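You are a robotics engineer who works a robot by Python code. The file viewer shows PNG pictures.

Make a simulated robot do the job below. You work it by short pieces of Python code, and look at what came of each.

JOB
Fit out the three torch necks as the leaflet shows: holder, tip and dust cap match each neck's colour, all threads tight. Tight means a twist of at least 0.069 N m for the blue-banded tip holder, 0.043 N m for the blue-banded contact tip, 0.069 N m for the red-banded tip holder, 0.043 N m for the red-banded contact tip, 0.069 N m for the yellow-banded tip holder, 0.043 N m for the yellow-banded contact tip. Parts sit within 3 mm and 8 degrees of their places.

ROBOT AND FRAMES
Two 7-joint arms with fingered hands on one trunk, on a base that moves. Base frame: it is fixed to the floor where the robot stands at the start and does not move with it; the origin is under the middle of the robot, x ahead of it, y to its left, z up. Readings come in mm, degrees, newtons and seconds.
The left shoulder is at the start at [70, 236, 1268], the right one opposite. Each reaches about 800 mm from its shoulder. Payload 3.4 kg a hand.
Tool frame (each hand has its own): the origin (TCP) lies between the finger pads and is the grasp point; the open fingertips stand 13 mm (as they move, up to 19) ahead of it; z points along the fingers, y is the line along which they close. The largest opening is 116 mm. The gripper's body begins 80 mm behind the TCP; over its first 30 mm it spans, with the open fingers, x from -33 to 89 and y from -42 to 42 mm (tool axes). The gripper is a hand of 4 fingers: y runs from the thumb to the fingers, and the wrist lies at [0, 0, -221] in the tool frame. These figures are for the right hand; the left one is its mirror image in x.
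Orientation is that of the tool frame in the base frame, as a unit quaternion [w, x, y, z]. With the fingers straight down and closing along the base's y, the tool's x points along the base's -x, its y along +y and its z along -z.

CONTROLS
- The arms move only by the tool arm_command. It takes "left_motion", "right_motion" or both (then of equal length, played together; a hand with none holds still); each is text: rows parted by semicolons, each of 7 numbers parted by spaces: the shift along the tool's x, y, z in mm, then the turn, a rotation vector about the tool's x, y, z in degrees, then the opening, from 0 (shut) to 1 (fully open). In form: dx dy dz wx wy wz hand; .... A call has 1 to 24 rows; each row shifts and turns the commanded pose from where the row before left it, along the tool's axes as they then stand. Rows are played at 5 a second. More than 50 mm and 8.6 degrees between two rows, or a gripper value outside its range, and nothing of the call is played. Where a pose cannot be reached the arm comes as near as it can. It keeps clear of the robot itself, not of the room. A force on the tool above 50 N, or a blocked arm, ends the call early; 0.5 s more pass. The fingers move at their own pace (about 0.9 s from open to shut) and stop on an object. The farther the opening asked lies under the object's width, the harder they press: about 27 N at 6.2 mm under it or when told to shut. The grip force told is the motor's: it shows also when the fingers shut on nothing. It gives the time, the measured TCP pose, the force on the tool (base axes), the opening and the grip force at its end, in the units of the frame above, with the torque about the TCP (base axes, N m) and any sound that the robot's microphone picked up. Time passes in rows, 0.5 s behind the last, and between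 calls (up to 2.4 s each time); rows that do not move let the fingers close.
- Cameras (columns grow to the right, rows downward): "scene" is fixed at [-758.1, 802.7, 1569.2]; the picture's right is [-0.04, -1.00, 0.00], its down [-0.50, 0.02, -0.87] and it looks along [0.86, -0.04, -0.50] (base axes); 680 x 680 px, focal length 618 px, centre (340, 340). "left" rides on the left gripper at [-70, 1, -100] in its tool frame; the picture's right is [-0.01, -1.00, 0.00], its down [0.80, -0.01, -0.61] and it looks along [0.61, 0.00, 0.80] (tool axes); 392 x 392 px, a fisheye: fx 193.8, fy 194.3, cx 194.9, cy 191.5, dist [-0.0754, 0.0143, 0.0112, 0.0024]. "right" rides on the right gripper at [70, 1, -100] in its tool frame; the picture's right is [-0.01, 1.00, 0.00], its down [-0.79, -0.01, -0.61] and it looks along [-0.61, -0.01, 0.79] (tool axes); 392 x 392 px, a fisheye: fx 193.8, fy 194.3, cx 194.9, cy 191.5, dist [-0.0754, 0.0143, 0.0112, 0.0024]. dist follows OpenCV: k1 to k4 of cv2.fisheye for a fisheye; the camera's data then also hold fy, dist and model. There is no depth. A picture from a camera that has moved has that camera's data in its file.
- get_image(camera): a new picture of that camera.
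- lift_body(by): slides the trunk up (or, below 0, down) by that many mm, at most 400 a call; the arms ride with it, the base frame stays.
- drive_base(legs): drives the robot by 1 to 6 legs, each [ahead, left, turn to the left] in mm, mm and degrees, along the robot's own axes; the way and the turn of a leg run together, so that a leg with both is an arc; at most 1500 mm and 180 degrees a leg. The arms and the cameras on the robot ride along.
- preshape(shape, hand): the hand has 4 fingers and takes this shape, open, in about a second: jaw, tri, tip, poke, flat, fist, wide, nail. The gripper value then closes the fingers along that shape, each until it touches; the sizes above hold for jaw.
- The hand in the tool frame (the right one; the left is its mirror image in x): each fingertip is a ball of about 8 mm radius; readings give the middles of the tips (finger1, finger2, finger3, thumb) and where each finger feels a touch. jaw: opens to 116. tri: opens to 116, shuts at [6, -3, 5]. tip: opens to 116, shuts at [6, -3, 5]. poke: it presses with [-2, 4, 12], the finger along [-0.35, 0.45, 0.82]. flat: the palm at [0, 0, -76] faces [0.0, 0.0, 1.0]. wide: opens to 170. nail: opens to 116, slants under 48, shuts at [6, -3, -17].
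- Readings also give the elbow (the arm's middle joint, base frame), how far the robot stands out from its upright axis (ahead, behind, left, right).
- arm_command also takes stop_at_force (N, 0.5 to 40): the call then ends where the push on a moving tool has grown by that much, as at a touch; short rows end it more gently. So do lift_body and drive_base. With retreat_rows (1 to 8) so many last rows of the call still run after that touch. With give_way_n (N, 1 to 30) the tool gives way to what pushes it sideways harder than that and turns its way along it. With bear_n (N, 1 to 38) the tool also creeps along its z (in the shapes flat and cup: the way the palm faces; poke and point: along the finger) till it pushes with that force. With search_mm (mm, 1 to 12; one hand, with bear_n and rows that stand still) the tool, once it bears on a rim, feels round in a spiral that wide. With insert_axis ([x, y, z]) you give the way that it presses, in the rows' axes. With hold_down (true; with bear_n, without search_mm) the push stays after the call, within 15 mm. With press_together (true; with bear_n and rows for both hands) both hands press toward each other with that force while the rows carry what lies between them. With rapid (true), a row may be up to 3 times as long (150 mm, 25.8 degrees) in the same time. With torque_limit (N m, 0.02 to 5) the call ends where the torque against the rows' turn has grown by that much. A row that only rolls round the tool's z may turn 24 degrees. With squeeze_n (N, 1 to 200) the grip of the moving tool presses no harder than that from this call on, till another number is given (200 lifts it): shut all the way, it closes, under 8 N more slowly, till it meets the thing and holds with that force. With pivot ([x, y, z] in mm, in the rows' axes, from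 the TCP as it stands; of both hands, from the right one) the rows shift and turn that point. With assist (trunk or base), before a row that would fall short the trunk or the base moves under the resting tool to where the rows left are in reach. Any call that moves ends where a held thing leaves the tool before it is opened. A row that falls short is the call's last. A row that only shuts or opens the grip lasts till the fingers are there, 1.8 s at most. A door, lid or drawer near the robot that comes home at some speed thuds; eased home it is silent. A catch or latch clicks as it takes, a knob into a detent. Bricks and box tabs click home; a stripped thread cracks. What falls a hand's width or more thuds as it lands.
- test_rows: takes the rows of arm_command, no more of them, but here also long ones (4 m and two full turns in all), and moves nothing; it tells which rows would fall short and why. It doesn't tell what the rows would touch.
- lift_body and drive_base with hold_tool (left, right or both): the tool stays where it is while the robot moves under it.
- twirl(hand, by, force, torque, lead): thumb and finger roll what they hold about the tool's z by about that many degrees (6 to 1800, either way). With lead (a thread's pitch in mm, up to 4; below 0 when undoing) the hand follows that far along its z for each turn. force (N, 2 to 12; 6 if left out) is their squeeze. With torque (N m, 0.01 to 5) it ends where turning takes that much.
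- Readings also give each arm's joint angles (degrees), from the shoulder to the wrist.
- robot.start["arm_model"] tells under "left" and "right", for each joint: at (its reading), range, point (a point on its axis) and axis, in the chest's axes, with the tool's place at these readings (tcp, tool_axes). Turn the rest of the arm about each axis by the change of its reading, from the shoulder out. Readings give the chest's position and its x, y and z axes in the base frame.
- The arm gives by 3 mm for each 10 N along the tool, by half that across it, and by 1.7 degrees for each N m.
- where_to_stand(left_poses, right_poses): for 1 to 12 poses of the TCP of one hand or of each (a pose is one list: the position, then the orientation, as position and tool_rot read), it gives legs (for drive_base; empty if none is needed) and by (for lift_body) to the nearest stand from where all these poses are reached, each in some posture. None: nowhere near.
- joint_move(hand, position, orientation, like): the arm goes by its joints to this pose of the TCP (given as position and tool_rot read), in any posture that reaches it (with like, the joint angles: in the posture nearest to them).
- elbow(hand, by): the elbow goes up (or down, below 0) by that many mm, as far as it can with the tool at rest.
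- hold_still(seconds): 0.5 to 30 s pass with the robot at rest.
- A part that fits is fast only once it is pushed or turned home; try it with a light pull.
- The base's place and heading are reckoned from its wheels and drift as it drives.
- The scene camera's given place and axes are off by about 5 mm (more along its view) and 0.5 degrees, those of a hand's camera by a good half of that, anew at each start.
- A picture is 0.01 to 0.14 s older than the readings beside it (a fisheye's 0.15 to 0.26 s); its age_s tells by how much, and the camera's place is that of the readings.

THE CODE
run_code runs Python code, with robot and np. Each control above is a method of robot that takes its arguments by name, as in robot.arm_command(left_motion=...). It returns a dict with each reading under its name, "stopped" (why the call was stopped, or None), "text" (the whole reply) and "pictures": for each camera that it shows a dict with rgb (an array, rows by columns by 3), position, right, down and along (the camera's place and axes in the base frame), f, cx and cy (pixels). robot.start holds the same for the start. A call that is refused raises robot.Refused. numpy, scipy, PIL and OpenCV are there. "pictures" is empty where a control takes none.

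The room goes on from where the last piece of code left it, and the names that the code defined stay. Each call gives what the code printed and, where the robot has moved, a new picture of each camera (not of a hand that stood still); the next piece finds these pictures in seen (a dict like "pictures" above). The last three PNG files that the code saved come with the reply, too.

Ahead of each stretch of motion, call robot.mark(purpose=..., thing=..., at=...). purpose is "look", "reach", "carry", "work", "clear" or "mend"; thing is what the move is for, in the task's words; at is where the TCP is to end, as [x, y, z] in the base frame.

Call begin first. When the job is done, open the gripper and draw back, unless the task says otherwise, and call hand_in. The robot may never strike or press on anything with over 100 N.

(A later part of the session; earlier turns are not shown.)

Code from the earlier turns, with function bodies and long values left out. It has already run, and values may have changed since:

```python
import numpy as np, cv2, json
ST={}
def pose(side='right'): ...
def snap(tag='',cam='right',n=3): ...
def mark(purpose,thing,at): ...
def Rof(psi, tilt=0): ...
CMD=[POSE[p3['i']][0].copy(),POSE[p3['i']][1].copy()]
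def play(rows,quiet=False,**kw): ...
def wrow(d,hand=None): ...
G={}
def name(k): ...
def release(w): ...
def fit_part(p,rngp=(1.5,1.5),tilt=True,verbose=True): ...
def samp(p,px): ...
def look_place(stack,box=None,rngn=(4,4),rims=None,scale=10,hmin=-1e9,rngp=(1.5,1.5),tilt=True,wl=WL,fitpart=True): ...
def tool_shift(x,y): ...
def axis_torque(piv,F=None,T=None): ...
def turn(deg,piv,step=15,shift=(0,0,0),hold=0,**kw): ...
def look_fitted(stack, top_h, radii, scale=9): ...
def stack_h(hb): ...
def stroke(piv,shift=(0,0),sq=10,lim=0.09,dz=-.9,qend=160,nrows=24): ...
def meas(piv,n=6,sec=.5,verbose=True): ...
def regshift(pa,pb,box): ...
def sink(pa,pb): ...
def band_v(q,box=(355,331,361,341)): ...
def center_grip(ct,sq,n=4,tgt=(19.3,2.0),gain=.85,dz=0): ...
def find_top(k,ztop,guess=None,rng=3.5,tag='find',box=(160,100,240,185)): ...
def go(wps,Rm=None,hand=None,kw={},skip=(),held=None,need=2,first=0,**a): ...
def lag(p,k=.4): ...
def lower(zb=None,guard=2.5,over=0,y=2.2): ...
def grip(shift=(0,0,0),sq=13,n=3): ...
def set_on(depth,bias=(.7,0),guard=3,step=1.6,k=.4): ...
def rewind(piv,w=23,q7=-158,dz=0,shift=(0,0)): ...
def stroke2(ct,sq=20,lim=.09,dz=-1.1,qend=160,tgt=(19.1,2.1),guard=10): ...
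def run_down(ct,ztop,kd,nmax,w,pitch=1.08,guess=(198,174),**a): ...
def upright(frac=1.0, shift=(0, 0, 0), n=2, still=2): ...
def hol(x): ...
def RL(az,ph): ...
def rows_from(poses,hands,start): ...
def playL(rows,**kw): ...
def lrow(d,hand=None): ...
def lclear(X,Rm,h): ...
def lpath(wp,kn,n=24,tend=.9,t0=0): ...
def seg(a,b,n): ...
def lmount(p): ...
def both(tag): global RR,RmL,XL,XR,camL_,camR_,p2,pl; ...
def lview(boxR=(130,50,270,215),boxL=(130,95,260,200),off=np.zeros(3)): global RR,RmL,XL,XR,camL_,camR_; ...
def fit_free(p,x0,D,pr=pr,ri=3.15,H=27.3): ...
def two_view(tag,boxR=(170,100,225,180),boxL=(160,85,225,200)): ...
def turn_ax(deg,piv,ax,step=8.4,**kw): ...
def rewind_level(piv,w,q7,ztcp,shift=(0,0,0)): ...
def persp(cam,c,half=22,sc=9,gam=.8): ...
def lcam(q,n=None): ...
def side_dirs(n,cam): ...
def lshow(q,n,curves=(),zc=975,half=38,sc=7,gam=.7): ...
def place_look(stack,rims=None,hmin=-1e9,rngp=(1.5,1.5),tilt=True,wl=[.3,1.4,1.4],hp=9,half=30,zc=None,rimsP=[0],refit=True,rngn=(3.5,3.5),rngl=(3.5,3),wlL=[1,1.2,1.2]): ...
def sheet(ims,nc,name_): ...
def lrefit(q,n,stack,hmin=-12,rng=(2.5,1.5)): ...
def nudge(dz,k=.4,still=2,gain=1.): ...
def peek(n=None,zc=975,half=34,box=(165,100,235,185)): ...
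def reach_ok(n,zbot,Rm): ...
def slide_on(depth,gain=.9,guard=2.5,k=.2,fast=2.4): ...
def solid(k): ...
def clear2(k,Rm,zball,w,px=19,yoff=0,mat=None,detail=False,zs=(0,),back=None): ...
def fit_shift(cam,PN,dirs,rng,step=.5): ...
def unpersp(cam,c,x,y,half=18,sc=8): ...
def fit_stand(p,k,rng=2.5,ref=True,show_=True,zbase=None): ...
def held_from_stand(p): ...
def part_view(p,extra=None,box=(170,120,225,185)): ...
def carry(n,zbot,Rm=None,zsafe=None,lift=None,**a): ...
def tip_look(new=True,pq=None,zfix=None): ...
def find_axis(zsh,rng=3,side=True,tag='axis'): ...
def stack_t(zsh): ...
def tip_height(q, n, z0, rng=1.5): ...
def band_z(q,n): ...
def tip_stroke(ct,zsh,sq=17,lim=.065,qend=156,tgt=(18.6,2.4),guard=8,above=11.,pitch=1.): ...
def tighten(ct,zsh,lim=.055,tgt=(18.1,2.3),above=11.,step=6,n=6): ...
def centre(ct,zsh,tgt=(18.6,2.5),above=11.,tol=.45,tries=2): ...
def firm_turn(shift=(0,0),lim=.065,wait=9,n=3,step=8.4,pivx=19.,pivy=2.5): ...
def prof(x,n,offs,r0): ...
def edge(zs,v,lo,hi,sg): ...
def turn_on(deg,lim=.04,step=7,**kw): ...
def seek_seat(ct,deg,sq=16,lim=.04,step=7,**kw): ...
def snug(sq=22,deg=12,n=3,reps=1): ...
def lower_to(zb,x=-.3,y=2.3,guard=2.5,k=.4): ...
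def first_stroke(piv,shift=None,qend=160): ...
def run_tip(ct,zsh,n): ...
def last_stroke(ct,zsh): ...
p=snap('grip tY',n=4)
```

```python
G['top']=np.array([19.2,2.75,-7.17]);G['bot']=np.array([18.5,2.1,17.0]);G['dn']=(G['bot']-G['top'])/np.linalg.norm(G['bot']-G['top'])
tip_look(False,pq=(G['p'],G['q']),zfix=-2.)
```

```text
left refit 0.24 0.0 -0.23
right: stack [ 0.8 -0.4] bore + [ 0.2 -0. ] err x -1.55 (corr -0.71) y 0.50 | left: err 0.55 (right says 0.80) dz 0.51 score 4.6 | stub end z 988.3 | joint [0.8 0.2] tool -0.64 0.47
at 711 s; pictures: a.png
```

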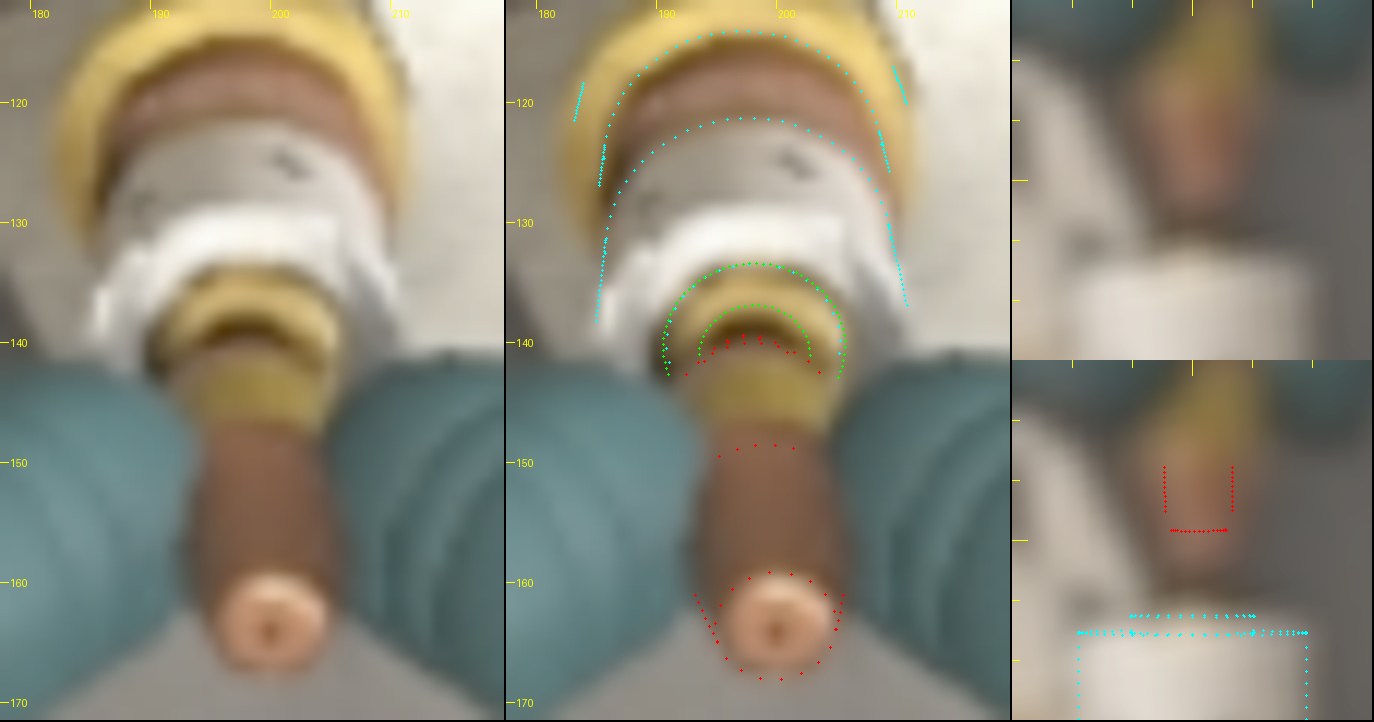

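```python
e=tool_shift(-.85,.3)+lag(G['p'],.2)*[1,1,0]
play([wrow(e+[0,0,-1]),wrow([0,0,-1.1]),wrow([0,0,0]),wrow([0,0,0])],stop_at_force=2)
tip_look(False,zfix=-1.)
```

```text
lag [-0.7 -0.2  1. ]
t 712.0 tcp [ 763.   137.4 1011.6] psi 156.2 lean -0.2 off cmd [-0.   0.6 -0.1] [0.23, 0.11, 0.21] F [ 0.1 -0.6 -0.1] T [0.027, -0.017, 0.02] w 0.0 gf 8.7 stop None
  tips [[19.0, 12.0, 5.3], [-19.0, 5.2, 3.9], [-18.7, -7.6, 4.2], [18.4, -7.8, 4.7]] q [79.8, 34.0, -86.8, 118.6, -98.6, 91.5, -162.3] elbow [ 701. -163. 1227.]
  > right_mean force: [-0.04, -0.14, 0.17]
  > right_touch: [[19.4, 6.8, 4.9], -, -, [18.6, -2.8, 5.2]]
left refit 0.38 0.13 -0.24
right: stack [0.5 0.8] bore + [ 0.3 -0.1] err x -0.30 (corr 0.12) y 1.21 | left: err 0.62 (right says 0.96) dz 0.51 score 4.4 | stub end z 987.1 | joint [0.3 1.2] tool 0.22 1.17
at 712 s; pictures: scene, a.png
```

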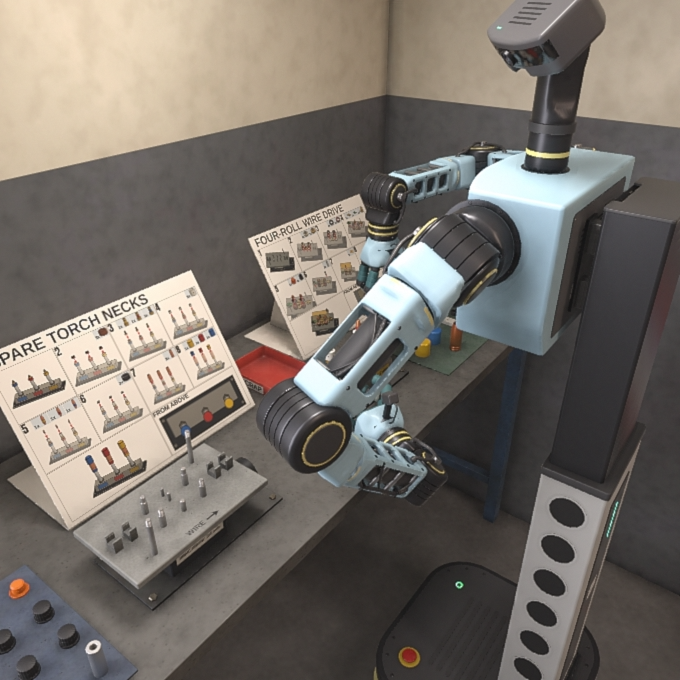

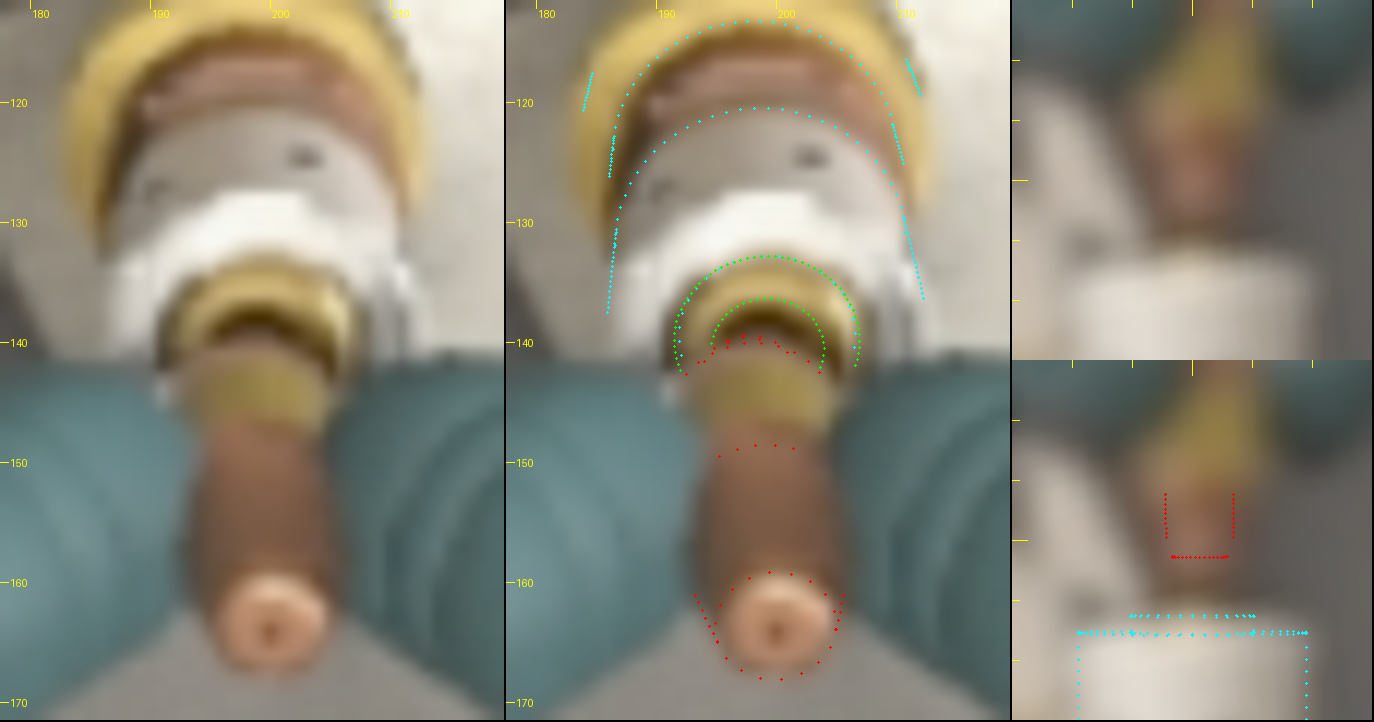

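```python
z0=pose()[0][2];r=play([wrow(tool_shift(.15,1.0)),wrow([0,0,-.4])]+[wrow([0,0,-.8])]*8,stop_at_force=2.2);print('sank',z0-pose()[0][2])
p,q=peek(zc=990,half=20,box=(172,110,226,178))
```

```text
(cmd was [ 763.3  137.8 1004.9] )
t 714.4 tcp [ 762.5  136.9 1005.6] psi 156.2 lean -0.2 off cmd [0. 0. 0.] [0.23, 0.11, 0.21] F [ 0.7  0.7 -0.6] T [-0.017, -0.027, -0.04] w 0.0 gf 9.3 stop stopped in row 10 (right hand): the force on the tool changed by as much as was asked; the commanded pose now lies on the row's line, as far along as the tool got
  tips [[19.0, 12.0, 5.3], [-19.0, 5.2, 3.9], [-18.7, -7.6, 4.2], [18.4, -7.8, 4.7]] q [79.4, 34.0, -87.2, 118.5, -99.3, 91.0, -162.2] elbow [ 701. -164. 1227.]
  > right_touch: [[16.8, 7.1, 4.7], -, -, [18.8, -1.6, 5.2]]
  > stopped in row 10 (right hand): the force on the tool changed by as much as was asked; the commanded pose now lies on the row's line, as far along as the tool got
sank 6.0
at 714 s; pictures: scene, right, a.png
```

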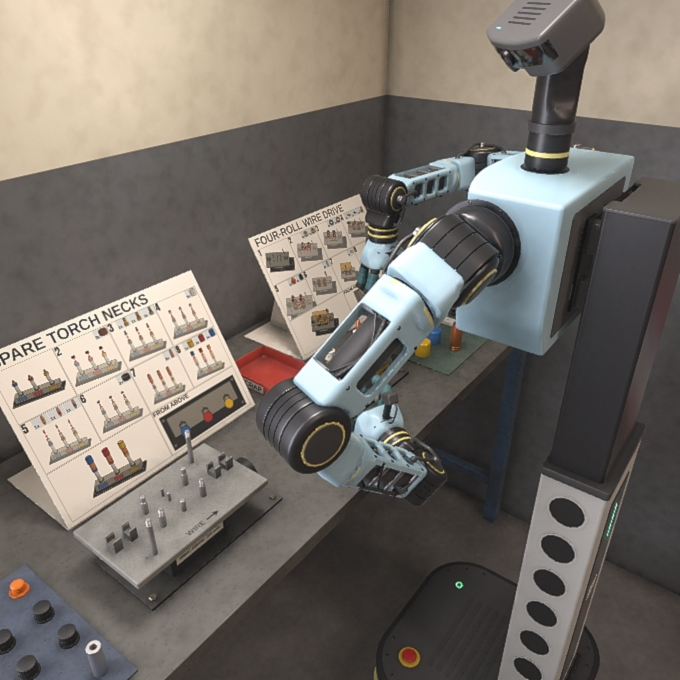

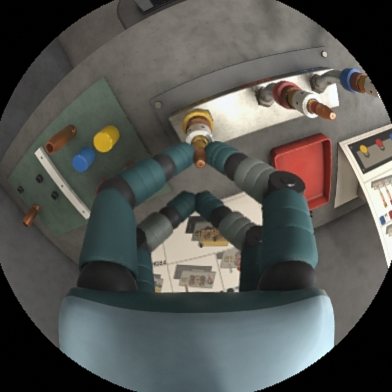

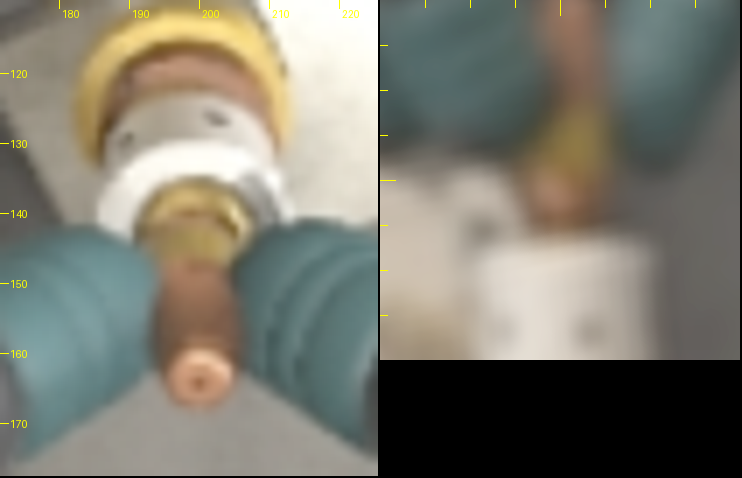

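```python
mark('work',name('tY'),CMD[0]);zsh=988.1
r=first_stroke(np.array([18.8,2.4,10.]))
if not r['stopped']:
    zsh-=.89;rewind(G['piv'],w=18,q7=-161,dz=-.5);ct=find_axis(zsh)
```

```text
(cmd was [ 727.8  150.8 1005.6] )
t 718.9 tcp [ 728.5  149.5 1005.2] psi 355.1 lean -0.3 off cmd [0. 0. 0.] [-0.01, -0.26, 0.25] F [ 4.9 -1.7  1.5] T [-0.04, -0.046, -0.01] w 0.0 gf 10.2 stop None
  tips [[19.0, 12.0, 5.3], [-19.0, 5.2, 3.9], [-19.3, -6.0, 4.1], [18.4, -7.8, 4.7]] q [69.0, 31.0, -79.3, 123.9, -105.7, 99.3, 4.4] elbow [ 696. -151. 1186.]
  > right_touch: [[17.7, 6.3, 4.3], -, -, [17.9, -2.4, 5.2]]
  axis at [747.  145.5 995.3] part bottom z 988.3 torque about axis 0.002 F tool [ 5.   1.3 -1.5]
  (cmd was [ 765.8  147.6 1005.2] )
t 723.3 tcp [ 764.6  148.6 1004.6] psi 194.1 lean 0.1 off cmd [0. 0. 0.] [0.11, -0.04, 0.28] F [ 1.2 -0.4  2.8] T [-0.04, 0.032, 0.01] w 0.0 gf 10.6 stop None
  tips [[18.5, 11.3, 4.5], [-19.0, 5.2, 3.9], [-19.3, -6.0, 4.1], [17.9, -8.6, 4.8]] q [55.3, 25.7, -64.4, 116.3, -115.4, 110.1, 154.5] elbow [ 680. -132. 1132.]
  > right_touch: [[17.8, 5.6, 4.8], -, -, [17.8, -3.5, 4.3]]
  axis at [745.8 146.4 994.6] part bottom z 987.6 torque about axis -0.000 F tool [-1.1 -0.7 -2.8]
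turned 316.7 ["right joints allow a turn about the tool's z of: [20.0, -330.0]"]
rewound: tcp [ 761.5  135.2 1005. ] off cmd [0.8 0.4 0.9] q7 -155.3 F [-0.1  0.1 -0.9] None
axis [747.4 146.9] (tip vs stack [ 0.  -0.1] ) in tool [17.83, 3.02] 5.3 5.1 pinch 13.1 above shoulder tcp z 1004.8
at 729 s; pictures: scene, right, a.png
```

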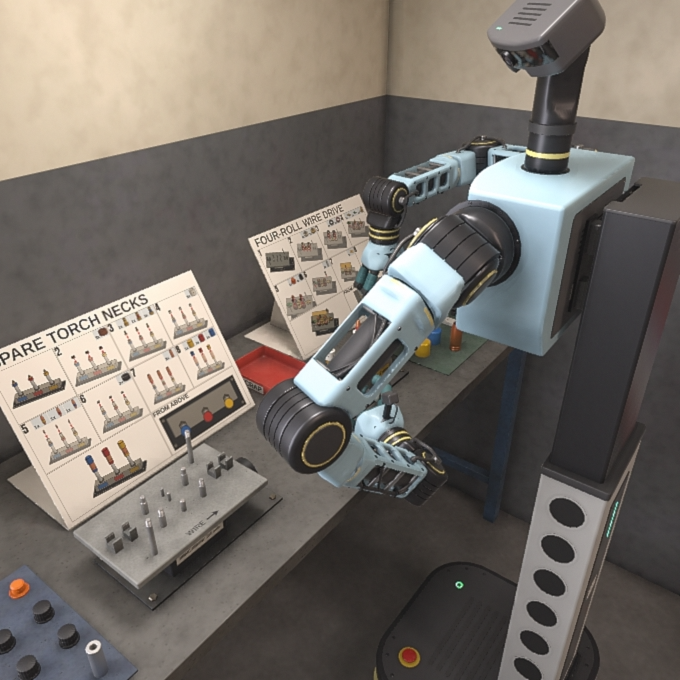

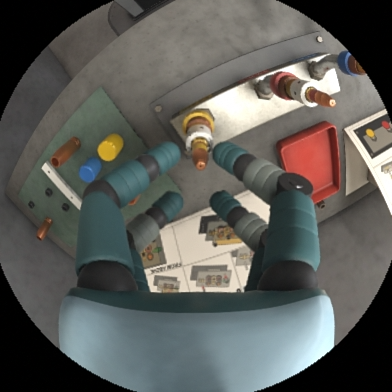

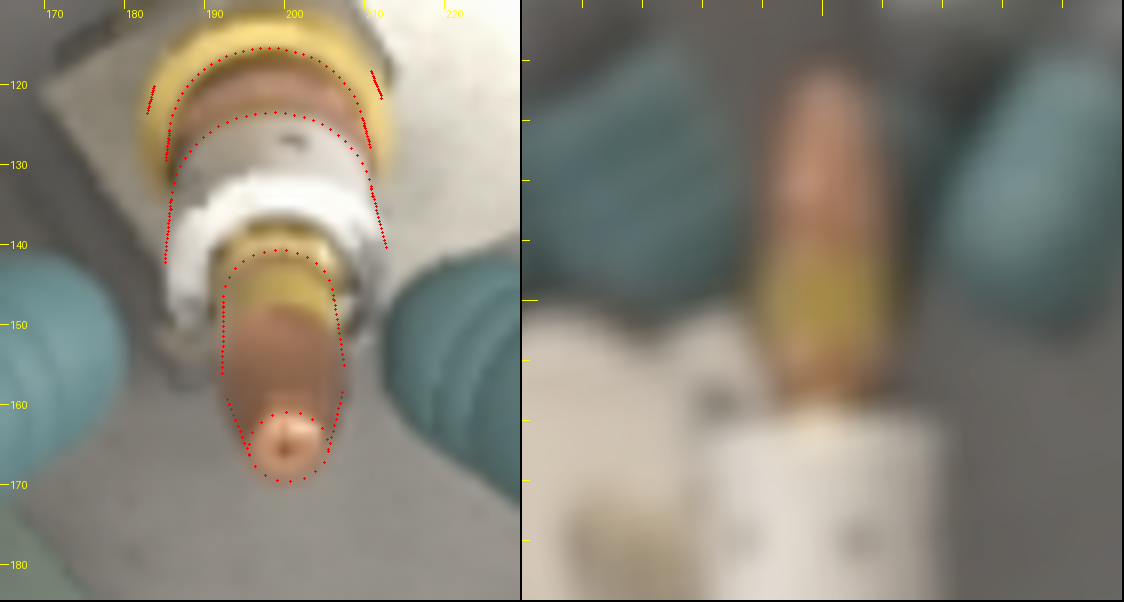

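```python
import inspect
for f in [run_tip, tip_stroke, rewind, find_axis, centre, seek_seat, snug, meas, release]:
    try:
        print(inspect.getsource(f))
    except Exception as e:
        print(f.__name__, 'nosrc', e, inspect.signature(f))
print(G, ct, zsh, pose())
```

```text
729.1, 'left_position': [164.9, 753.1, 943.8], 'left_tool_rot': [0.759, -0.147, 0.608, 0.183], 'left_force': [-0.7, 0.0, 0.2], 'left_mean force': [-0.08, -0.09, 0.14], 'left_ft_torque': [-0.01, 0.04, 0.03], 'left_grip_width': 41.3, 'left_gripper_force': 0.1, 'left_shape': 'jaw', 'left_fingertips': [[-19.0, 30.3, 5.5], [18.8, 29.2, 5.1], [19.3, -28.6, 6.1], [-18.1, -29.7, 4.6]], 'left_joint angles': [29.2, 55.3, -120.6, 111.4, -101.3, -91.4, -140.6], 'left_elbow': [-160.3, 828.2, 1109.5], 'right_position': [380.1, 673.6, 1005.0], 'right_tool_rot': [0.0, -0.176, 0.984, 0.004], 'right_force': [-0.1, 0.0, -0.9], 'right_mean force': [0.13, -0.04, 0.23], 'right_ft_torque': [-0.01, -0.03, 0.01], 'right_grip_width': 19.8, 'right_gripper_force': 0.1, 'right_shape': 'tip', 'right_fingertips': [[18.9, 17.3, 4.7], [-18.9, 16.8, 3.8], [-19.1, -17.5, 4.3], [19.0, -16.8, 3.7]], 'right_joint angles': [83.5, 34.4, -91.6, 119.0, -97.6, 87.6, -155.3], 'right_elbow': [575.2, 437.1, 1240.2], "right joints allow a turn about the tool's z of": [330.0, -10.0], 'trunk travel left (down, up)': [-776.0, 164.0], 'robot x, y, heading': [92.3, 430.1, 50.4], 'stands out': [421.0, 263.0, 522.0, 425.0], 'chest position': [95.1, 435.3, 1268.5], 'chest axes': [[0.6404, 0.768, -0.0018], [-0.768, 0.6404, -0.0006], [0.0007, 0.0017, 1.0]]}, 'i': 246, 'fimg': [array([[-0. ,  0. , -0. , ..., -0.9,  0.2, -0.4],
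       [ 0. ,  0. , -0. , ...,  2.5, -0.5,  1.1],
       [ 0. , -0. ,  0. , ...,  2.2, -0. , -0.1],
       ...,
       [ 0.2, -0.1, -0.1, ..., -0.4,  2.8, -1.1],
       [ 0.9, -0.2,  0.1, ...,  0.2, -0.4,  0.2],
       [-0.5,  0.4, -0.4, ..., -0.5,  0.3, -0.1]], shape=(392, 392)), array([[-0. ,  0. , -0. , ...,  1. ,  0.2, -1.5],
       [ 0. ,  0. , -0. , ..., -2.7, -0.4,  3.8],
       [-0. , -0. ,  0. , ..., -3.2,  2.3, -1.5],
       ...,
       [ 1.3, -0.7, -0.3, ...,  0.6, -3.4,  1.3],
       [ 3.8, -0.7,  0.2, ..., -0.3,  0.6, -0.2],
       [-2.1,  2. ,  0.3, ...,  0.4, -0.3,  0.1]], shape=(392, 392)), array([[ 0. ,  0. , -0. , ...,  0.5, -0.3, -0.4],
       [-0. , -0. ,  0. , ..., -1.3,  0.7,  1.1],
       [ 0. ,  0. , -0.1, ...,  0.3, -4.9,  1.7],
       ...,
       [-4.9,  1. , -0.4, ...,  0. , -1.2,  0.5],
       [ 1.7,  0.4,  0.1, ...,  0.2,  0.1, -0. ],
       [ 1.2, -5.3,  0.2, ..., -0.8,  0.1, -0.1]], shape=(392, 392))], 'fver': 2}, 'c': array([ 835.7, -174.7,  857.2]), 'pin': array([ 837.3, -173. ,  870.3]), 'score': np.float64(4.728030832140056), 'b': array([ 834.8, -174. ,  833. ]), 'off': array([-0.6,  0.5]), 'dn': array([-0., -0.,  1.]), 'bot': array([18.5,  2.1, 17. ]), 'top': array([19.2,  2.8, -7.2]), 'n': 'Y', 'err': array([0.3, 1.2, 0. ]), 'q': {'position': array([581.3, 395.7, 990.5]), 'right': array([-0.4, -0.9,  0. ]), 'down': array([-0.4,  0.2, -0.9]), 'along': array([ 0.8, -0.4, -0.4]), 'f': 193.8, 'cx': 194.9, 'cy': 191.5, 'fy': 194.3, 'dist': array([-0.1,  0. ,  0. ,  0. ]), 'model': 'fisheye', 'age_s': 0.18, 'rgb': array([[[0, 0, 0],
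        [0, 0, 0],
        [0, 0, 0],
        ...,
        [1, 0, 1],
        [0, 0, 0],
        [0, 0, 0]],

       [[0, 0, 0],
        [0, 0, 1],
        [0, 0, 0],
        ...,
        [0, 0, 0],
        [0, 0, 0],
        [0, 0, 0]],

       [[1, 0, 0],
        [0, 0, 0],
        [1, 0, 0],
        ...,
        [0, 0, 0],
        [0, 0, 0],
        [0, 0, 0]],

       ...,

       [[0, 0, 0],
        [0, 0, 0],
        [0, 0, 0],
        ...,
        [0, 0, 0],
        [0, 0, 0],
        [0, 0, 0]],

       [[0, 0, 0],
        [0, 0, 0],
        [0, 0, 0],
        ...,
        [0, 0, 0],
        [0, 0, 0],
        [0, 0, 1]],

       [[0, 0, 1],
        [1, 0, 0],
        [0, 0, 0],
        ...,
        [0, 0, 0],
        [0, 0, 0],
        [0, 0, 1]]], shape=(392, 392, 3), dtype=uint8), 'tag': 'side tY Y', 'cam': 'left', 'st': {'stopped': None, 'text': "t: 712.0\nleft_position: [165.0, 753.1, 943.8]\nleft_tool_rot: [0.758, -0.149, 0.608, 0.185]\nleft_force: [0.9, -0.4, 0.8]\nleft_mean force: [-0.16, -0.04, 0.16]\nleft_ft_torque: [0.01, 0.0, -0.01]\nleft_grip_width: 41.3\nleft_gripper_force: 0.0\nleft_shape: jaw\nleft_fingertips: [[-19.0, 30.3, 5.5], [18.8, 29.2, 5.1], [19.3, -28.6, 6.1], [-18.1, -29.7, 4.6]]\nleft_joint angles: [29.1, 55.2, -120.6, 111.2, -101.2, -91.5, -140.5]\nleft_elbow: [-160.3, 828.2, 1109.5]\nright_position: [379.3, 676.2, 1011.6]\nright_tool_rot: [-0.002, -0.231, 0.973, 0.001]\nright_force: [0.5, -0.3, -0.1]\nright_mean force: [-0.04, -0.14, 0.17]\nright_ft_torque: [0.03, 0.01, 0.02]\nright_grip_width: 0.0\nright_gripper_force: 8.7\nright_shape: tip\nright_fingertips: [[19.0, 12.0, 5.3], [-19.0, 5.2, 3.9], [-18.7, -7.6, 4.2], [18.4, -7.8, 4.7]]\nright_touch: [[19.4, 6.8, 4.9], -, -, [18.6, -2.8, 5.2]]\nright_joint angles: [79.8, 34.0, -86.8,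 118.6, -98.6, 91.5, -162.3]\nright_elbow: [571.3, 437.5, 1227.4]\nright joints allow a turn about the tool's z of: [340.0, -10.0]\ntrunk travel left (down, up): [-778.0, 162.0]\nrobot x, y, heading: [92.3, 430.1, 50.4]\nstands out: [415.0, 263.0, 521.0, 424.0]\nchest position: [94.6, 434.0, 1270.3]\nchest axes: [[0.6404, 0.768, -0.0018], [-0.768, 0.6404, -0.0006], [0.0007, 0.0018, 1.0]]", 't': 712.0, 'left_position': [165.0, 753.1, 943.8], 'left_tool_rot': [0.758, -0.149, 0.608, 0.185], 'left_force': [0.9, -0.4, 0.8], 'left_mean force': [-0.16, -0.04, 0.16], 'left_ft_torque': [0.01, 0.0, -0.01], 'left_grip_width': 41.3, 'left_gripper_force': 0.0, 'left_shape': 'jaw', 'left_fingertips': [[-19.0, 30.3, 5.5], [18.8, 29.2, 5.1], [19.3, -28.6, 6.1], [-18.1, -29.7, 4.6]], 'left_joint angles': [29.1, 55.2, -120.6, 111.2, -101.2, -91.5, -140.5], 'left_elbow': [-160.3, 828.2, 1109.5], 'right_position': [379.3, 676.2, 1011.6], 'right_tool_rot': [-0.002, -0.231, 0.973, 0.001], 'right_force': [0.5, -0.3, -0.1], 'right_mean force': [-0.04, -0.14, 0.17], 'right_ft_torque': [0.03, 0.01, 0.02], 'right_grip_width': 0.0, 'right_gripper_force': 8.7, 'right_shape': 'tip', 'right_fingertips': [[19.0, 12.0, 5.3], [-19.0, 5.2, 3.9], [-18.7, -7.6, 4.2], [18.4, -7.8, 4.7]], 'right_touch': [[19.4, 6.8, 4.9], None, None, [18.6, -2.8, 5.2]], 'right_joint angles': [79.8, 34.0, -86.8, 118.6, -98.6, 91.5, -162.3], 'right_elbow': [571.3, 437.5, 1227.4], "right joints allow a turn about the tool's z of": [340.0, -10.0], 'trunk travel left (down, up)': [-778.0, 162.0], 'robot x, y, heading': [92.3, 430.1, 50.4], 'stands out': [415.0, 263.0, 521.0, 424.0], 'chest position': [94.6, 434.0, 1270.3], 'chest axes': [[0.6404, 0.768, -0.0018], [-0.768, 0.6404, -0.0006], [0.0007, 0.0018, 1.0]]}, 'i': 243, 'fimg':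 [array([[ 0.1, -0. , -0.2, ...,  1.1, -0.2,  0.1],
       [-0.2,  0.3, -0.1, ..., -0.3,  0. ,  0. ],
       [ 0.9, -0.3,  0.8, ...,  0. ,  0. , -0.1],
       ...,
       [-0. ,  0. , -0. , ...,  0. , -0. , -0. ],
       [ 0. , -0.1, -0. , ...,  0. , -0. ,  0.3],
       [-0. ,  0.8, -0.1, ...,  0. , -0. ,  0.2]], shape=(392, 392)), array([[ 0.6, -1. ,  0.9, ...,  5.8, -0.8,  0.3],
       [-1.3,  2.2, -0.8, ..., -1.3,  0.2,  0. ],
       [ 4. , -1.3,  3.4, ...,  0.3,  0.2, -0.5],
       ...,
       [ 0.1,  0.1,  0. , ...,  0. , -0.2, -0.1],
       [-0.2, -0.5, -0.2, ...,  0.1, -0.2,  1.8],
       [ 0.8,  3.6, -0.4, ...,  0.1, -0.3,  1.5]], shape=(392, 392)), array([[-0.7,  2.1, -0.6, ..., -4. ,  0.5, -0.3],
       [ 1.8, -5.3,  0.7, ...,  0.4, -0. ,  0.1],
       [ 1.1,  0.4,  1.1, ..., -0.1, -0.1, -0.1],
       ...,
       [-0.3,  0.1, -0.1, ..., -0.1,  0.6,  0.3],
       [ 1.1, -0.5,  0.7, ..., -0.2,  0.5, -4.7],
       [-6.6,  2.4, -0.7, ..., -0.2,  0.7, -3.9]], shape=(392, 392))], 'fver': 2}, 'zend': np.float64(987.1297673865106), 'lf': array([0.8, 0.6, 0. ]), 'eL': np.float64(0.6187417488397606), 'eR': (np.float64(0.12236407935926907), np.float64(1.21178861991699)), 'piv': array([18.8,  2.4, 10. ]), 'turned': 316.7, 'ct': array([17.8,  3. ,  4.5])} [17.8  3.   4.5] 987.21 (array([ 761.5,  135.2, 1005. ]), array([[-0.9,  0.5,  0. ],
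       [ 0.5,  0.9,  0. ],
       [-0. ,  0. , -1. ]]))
at 729 s; pictures: none, as the robot has not moved
```

```python
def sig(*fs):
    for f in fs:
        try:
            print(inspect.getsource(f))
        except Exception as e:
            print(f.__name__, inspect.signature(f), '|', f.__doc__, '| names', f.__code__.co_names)
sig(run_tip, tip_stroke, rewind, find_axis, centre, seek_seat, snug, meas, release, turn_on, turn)
print([k for k in G])
```

```text
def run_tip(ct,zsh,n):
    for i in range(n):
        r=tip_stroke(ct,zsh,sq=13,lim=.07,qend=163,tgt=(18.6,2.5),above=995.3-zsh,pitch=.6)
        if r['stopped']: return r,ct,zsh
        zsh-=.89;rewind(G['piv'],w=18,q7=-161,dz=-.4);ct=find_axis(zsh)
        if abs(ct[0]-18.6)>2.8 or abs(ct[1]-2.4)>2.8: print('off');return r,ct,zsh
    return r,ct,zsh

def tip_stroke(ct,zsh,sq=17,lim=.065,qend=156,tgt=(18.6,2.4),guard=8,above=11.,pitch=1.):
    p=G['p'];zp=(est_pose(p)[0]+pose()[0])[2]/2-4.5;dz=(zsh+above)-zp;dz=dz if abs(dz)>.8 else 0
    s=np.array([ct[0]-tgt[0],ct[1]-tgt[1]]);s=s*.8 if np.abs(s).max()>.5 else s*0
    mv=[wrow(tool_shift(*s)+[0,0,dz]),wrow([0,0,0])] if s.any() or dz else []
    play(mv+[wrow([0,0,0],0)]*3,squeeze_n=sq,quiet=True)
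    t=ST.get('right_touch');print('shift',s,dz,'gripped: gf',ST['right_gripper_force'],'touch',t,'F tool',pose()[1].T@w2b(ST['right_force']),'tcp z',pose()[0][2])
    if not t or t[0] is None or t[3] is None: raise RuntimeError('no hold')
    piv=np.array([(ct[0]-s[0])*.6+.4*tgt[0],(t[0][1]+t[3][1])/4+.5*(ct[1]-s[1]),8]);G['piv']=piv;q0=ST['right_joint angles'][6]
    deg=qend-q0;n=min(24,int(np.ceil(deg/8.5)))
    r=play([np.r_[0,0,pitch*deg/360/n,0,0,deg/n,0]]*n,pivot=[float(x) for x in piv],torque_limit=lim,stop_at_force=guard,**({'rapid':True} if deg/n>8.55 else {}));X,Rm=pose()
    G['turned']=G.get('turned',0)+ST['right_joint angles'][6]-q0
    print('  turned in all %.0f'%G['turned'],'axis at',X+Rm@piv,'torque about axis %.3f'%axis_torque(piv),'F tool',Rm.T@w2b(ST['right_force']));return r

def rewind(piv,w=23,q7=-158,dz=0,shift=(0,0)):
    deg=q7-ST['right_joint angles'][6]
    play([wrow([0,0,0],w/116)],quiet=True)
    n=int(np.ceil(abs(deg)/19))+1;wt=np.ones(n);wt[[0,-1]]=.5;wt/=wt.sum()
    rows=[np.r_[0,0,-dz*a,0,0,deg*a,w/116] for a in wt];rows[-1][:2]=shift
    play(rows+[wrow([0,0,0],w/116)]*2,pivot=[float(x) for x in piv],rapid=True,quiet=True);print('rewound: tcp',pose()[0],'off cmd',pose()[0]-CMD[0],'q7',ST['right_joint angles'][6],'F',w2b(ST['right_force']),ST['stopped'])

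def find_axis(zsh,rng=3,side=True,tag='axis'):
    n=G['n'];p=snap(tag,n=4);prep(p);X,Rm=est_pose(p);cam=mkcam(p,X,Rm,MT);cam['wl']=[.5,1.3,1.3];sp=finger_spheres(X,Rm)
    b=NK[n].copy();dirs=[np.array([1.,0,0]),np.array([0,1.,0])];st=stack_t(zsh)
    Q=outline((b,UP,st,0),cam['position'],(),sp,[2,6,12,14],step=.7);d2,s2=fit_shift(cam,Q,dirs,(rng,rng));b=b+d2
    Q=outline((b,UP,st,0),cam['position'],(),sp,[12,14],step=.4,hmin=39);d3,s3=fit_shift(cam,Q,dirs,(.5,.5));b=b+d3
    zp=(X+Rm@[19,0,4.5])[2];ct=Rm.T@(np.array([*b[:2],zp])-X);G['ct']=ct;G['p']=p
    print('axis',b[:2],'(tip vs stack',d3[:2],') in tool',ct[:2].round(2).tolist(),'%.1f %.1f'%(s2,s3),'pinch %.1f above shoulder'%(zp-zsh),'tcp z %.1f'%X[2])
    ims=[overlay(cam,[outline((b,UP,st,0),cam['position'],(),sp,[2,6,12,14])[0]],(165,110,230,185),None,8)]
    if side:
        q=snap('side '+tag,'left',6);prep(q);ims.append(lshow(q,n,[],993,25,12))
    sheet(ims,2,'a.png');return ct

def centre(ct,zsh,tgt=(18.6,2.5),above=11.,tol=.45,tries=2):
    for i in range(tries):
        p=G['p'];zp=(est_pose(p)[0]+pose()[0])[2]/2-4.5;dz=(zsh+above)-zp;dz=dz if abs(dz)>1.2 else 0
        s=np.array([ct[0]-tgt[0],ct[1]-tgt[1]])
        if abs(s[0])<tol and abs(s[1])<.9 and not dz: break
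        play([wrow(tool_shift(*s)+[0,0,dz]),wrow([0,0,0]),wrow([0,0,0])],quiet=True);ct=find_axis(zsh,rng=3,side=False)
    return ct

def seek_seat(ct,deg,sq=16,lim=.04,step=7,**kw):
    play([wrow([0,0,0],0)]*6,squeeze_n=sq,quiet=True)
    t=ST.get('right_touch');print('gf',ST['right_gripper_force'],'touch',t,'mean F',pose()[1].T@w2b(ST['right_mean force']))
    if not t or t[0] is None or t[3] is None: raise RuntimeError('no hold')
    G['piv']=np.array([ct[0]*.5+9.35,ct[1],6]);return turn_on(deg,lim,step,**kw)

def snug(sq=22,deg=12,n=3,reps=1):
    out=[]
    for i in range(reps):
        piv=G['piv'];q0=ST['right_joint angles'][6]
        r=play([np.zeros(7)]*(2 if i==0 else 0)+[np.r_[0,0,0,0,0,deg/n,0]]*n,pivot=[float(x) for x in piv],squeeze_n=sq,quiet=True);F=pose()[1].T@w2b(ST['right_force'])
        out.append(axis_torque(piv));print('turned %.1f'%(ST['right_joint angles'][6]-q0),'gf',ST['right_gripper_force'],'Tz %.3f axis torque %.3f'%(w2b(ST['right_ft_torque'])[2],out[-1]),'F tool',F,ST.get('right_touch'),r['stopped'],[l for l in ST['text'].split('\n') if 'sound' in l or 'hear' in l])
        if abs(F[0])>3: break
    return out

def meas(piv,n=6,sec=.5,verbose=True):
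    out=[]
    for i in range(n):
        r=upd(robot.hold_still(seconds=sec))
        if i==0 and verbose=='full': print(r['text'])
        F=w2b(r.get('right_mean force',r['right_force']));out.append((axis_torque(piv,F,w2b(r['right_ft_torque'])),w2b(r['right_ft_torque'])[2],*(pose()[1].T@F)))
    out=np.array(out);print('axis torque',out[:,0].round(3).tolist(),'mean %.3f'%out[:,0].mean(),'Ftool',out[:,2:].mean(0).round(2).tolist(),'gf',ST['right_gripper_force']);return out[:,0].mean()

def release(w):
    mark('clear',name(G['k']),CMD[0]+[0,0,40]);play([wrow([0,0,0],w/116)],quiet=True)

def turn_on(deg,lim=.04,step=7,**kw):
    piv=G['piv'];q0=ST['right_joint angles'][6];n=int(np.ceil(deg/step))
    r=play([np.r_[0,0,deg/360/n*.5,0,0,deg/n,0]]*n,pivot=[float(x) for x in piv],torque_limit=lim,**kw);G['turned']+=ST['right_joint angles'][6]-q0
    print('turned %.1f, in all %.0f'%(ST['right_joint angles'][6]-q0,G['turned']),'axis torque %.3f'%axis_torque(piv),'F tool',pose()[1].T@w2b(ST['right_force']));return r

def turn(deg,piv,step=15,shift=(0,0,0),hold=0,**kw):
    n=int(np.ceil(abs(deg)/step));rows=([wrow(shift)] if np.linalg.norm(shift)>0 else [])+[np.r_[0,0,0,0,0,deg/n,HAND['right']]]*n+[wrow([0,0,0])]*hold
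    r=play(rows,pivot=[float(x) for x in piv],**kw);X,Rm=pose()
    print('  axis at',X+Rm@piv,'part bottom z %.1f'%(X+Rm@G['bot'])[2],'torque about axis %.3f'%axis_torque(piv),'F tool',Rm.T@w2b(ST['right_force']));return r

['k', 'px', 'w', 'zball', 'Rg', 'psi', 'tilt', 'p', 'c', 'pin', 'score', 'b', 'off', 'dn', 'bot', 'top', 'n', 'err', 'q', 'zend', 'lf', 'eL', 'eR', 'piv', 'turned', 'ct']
at 729 s; pictures: none, as the robot has not moved
```

```python
mark('work',name(G['k']),CMD[0])
r,ct,zsh=run_tip(ct,zsh,3);print(ct,zsh,G['turned'])
```

```text
shift [-0.6  0.4] -5.096963715205902 gripped: gf 13.6 touch [[17.4, 7.1, 4.5], None, None, [17.4, -3.5, 3.9]] F tool [ 1.6  1.1 -0.6] tcp z 998.6
t 736.7 tcp [766.1 147.4 998.5] psi 191.6 lean 0.2 off cmd [ 0.8 -0.1  0. ] [0.18, -0.19, 0.6] F [ 0.6 -0.1  0.2] T [0.011, -0.03, -0.01] w 0.0 gf 5.8 stop None
  tips [[18.3, 12.0, 5.6], [-19.0, 5.1, 3.8], [-19.0, -6.0, 3.8], [18.6, -8.5, 5.0]] q [63.1, 29.0, -72.5, 116.4, -110.0, 103.0, 159.6] elbow [ 688. -143. 1158.]
  > right_touch: [[19.3, 6.3, 4.9], -, -, [18.5, -2.6, 5.8]]
  turned in all 632 axis at [747.5 145.9 990.4] torque about axis -0.012 F tool [-0.5 -0.2 -0.2]
rewound: tcp [ 762.8  136.9 1000.3] off cmd [0.9 1.5 2.2] q7 -157.9 F [ 0.   0.  -0.2] None
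axis [747.9 146.6] (tip vs stack [0.1 0. ] ) in tool [17.9, 1.58] 5.3 5.1 pinch 9.1 above shoulder tcp z 1000.0
shift [-0.6 -0.7] 0 gripped: gf 13.2 touch [[18.2, 6.5, 5.2], None, None, [18.4, -2.1, 3.7]] F tool [ 0.3 -0.7  0.3] tcp z 997.4
t 749.5 tcp [764.9 146.6 997.6] psi 191.3 lean 0.3 off cmd [-0.5  0.1  0.1] [0.28, -0.22, 0.55] F [ 1.1  1.3 -0.3] T [-0.004, -0.042, 0.02] w 0.5 gf 13.1 stop None
  tips [[19.0, 12.0, 4.4], [-19.2, 5.6, 4.2], [-18.9, -6.0, 3.5], [18.6, -7.0, 4.1]] q [63.1, 29.3, -73.0, 116.4, -110.2, 102.3, 159.7] elbow [ 689. -144. 1163.]
  > right_touch: [[18.0, 7.3, 5.7], -, -, [18.9, -1.6, 3.9]]
  turned in all 949 axis at [746.3 145.3 989.5] torque about axis 0.043 F tool [-1.4  1.1  0.3]
rewound: tcp [763.  134.2 998.8] off cmd [ 1.  -0.3  1.7] q7 -157.8 F [ 0.6 -0.8  0.2] None
axis [747.3 146.3] (tip vs stack [0.1 0. ] ) in tool [19.08, 3.54] 5.3 5.0 pinch 9.6 above shoulder tcp z 999.4
shift [0.4 0.8] 0 gripped: gf 13.0 touch [[18.7, 6.9, 4.8], None, None, [18.8, -3.4, 4.0]] F tool [ 0.5 -0.9  0.2] tcp z 998.0
t 762.3 tcp [767.5 148.4 998.4] psi 191.1 lean 0.2 off cmd [2.  0.9 1.8] [0.32, -0.12, 0.39] F [ 1.9 -1.4 -0.2] T [-0.005, -0.056, 0.03] w 2.3 gf 12.8 stop None
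  tips [[19.2, 12.1, 3.8], [-18.3, 5.0, 4.6], [-19.6, -6.8, 3.7], [17.9, -8.0, 4.7]] q [63.1, 29.1, -73.0, 116.2, -110.1, 102.3, 159.8] elbow [ 692. -144. 1163.]
  > right_touch: [[19.1, 7.2, 4.1], -, -, [18.0, -2.8, 3.7]]
  turned in all 1267 axis at [748.8 147.  990.4] torque about axis 0.001 F tool [-1.6 -1.7  0.2]
rewound: tcp [762.9 136.4 997.8] off cmd [0.8 1.  1.6] q7 -157.7 F [-0.4 -0.6  0.5] None
axis [747.5 147.4] (tip vs stack [ 0.2 -0.1] ) in tool [18.68, 2.77] 5.3 5.0 pinch 9.1 above shoulder tcp z 998.2
[18.7  2.8  4.5] 984.5400000000001 1266.7
at 768 s; pictures: scene, right, a.png
```

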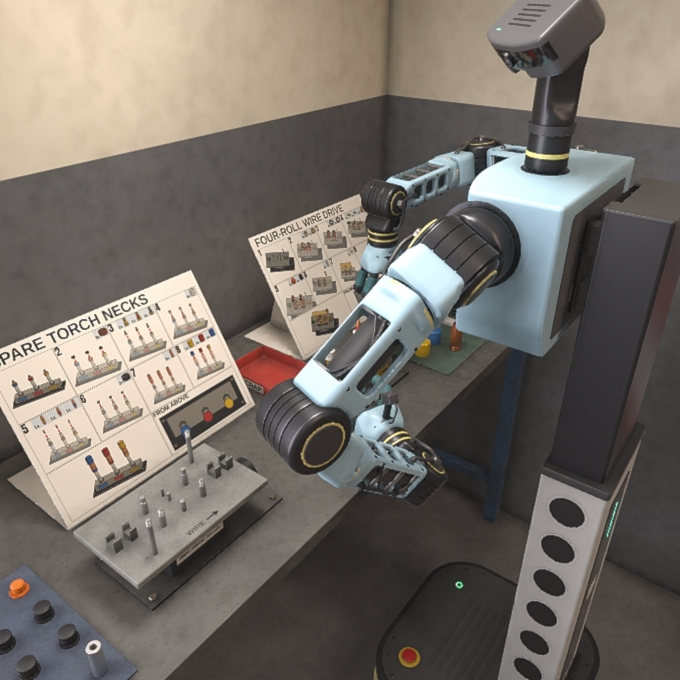

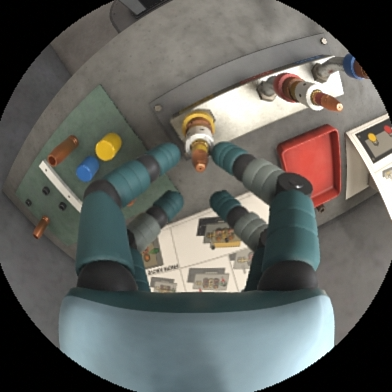

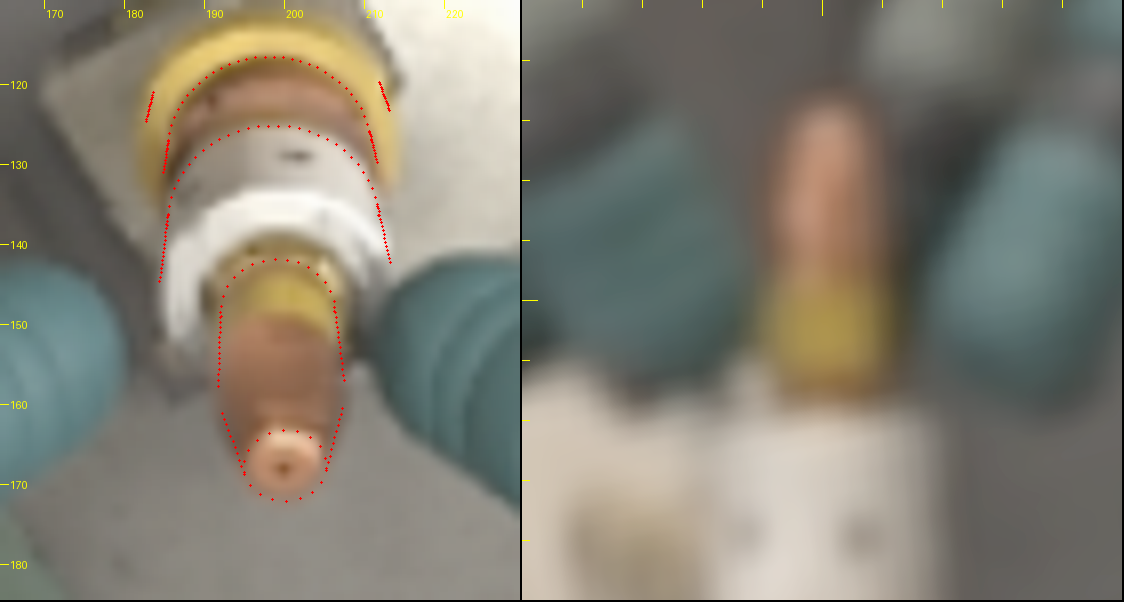

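```python
q0=ST['right_joint angles'][6]
r=tip_stroke(ct,zsh,sq=13,lim=.07,qend=q0+(1545-G['turned']),tgt=(18.6,2.5),above=995.3-zsh,pitch=.5)
print(r['stopped'])
zsh=983.8; rewind(G['piv'],w=19,q7=40); CMD[0]=pose()[0]; ct=find_axis(zsh,rng=4)
```

```text
shift [0. 0.] 1.811718089620399 gripped: gf 12.7 touch [[19.5, 6.8, 5.4], None, None, [17.8, -1.9, 4.5]] F tool [-0.8 -0.5 -0.5] tcp z 999.7
  (cmd was [760.2 160.  997.6] )
t 775.1 tcp [ 754.4  168.7 1000.5] psi 258.7 lean 0.5 off cmd [0. 0. 0.] [0.0, 0.0, 0.0] F [ 2.5  7.6 -0.3] T [0.084, -0.008, 0.06] w 0.0 gf 12.9 stop stopped in row 24 (right hand): the force on the tool changed by as much as was asked; the commanded pose now lies on the row's line, as far along as the tool got
  tips [[19.1, 10.1, 4.3], [-19.1, 6.0, 3.9], [-19.3, -3.6, 3.7], [18.3, -4.0, 4.2]] q [69.9, 27.1, -79.6, 116.4, -105.8, 97.9, 97.4] elbow [ 705. -134. 1186.]
  > right_touch: [[21.9, 6.8, 3.8], -, -, [21.4, -2.1, 4.3]]
  > stopped in row 24 (right hand): the force on the tool changed by as much as was asked; the commanded pose now lies on the row's line, as far along as the tool got
  turned in all 1522 axis at [748.2 151.  992.4] torque about axis 0.063 F tool [-8.  -1.   0.4]
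stopped in row 24 (right hand): the force on the tool changed by as much as was asked; the commanded pose now lies on the row's line, as far along as the tool got
rewound: tcp [736.5 164.1 998.8] off cmd [-0.  -1.6 -1.7] q7 43.0 F [-0.3 -0.3  1. ] None
axis [747.9 146.4] (tip vs stack [-0.1  0.1] ) in tool [21.23, 5.03] 4.3 4.8 pinch 11.7 above shoulder tcp z 1000.1
at 778 s; pictures: scene, right, a.png
```

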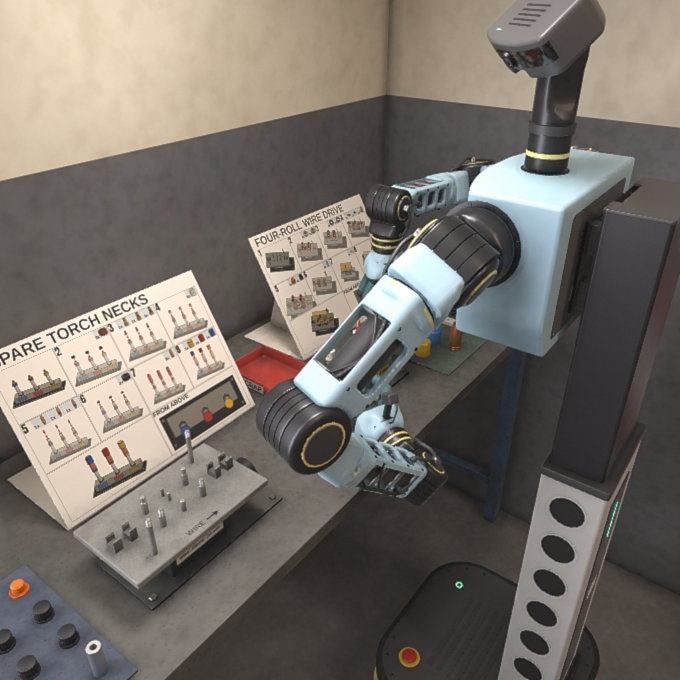

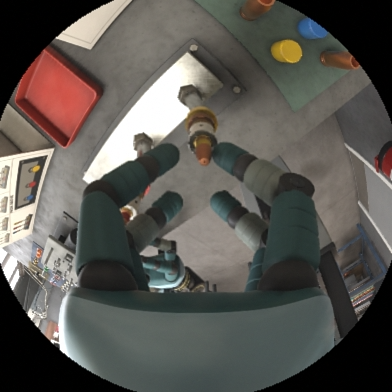

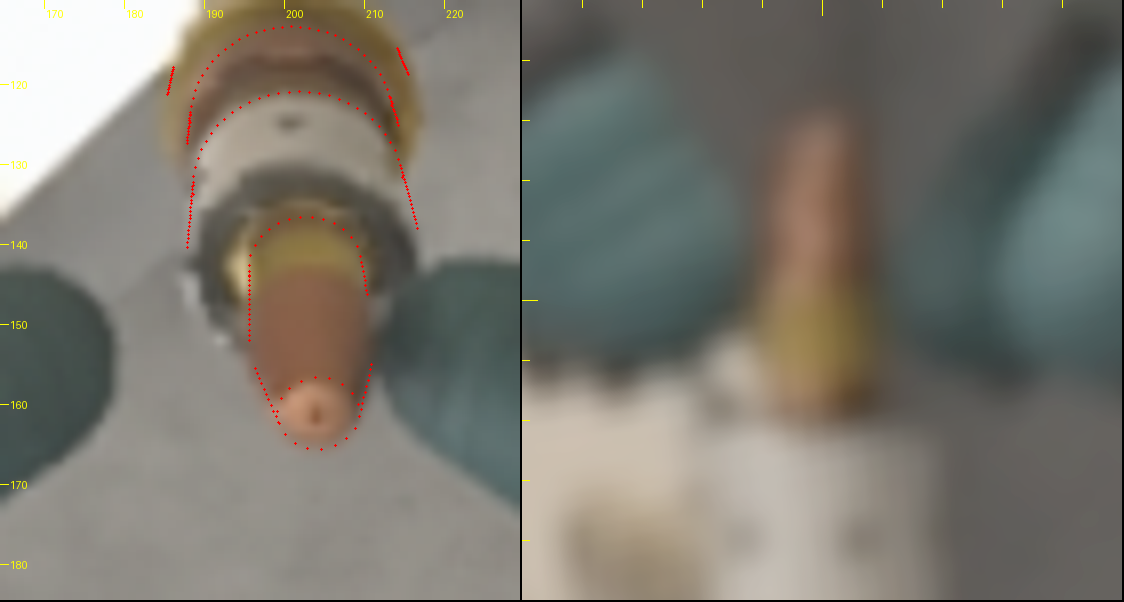

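```python
ct=centre(ct,zsh,tgt=(18.7,2.5),tol=.6,above=11.3); print(ct)
if abs(ct[0]-18.7)<.9 and abs(ct[1]-2.5)<1.2:
    r=seek_seat(ct,70,stop_at_force=5)
```

```text
axis [747.4 145.5] (tip vs stack [-0.3  0.1] ) in tool [19.36, 2.69] 4.5 4.7 pinch 12.1 above shoulder tcp z 1000.6
axis [747.6 146.8] (tip vs stack [-0.4  0.2] ) in tool [17.46, 1.92] 4.5 4.8 pinch 12.7 above shoulder tcp z 1001.1
[17.5  1.9  4.5]
at 780 s; pictures: scene, right, a.png
```

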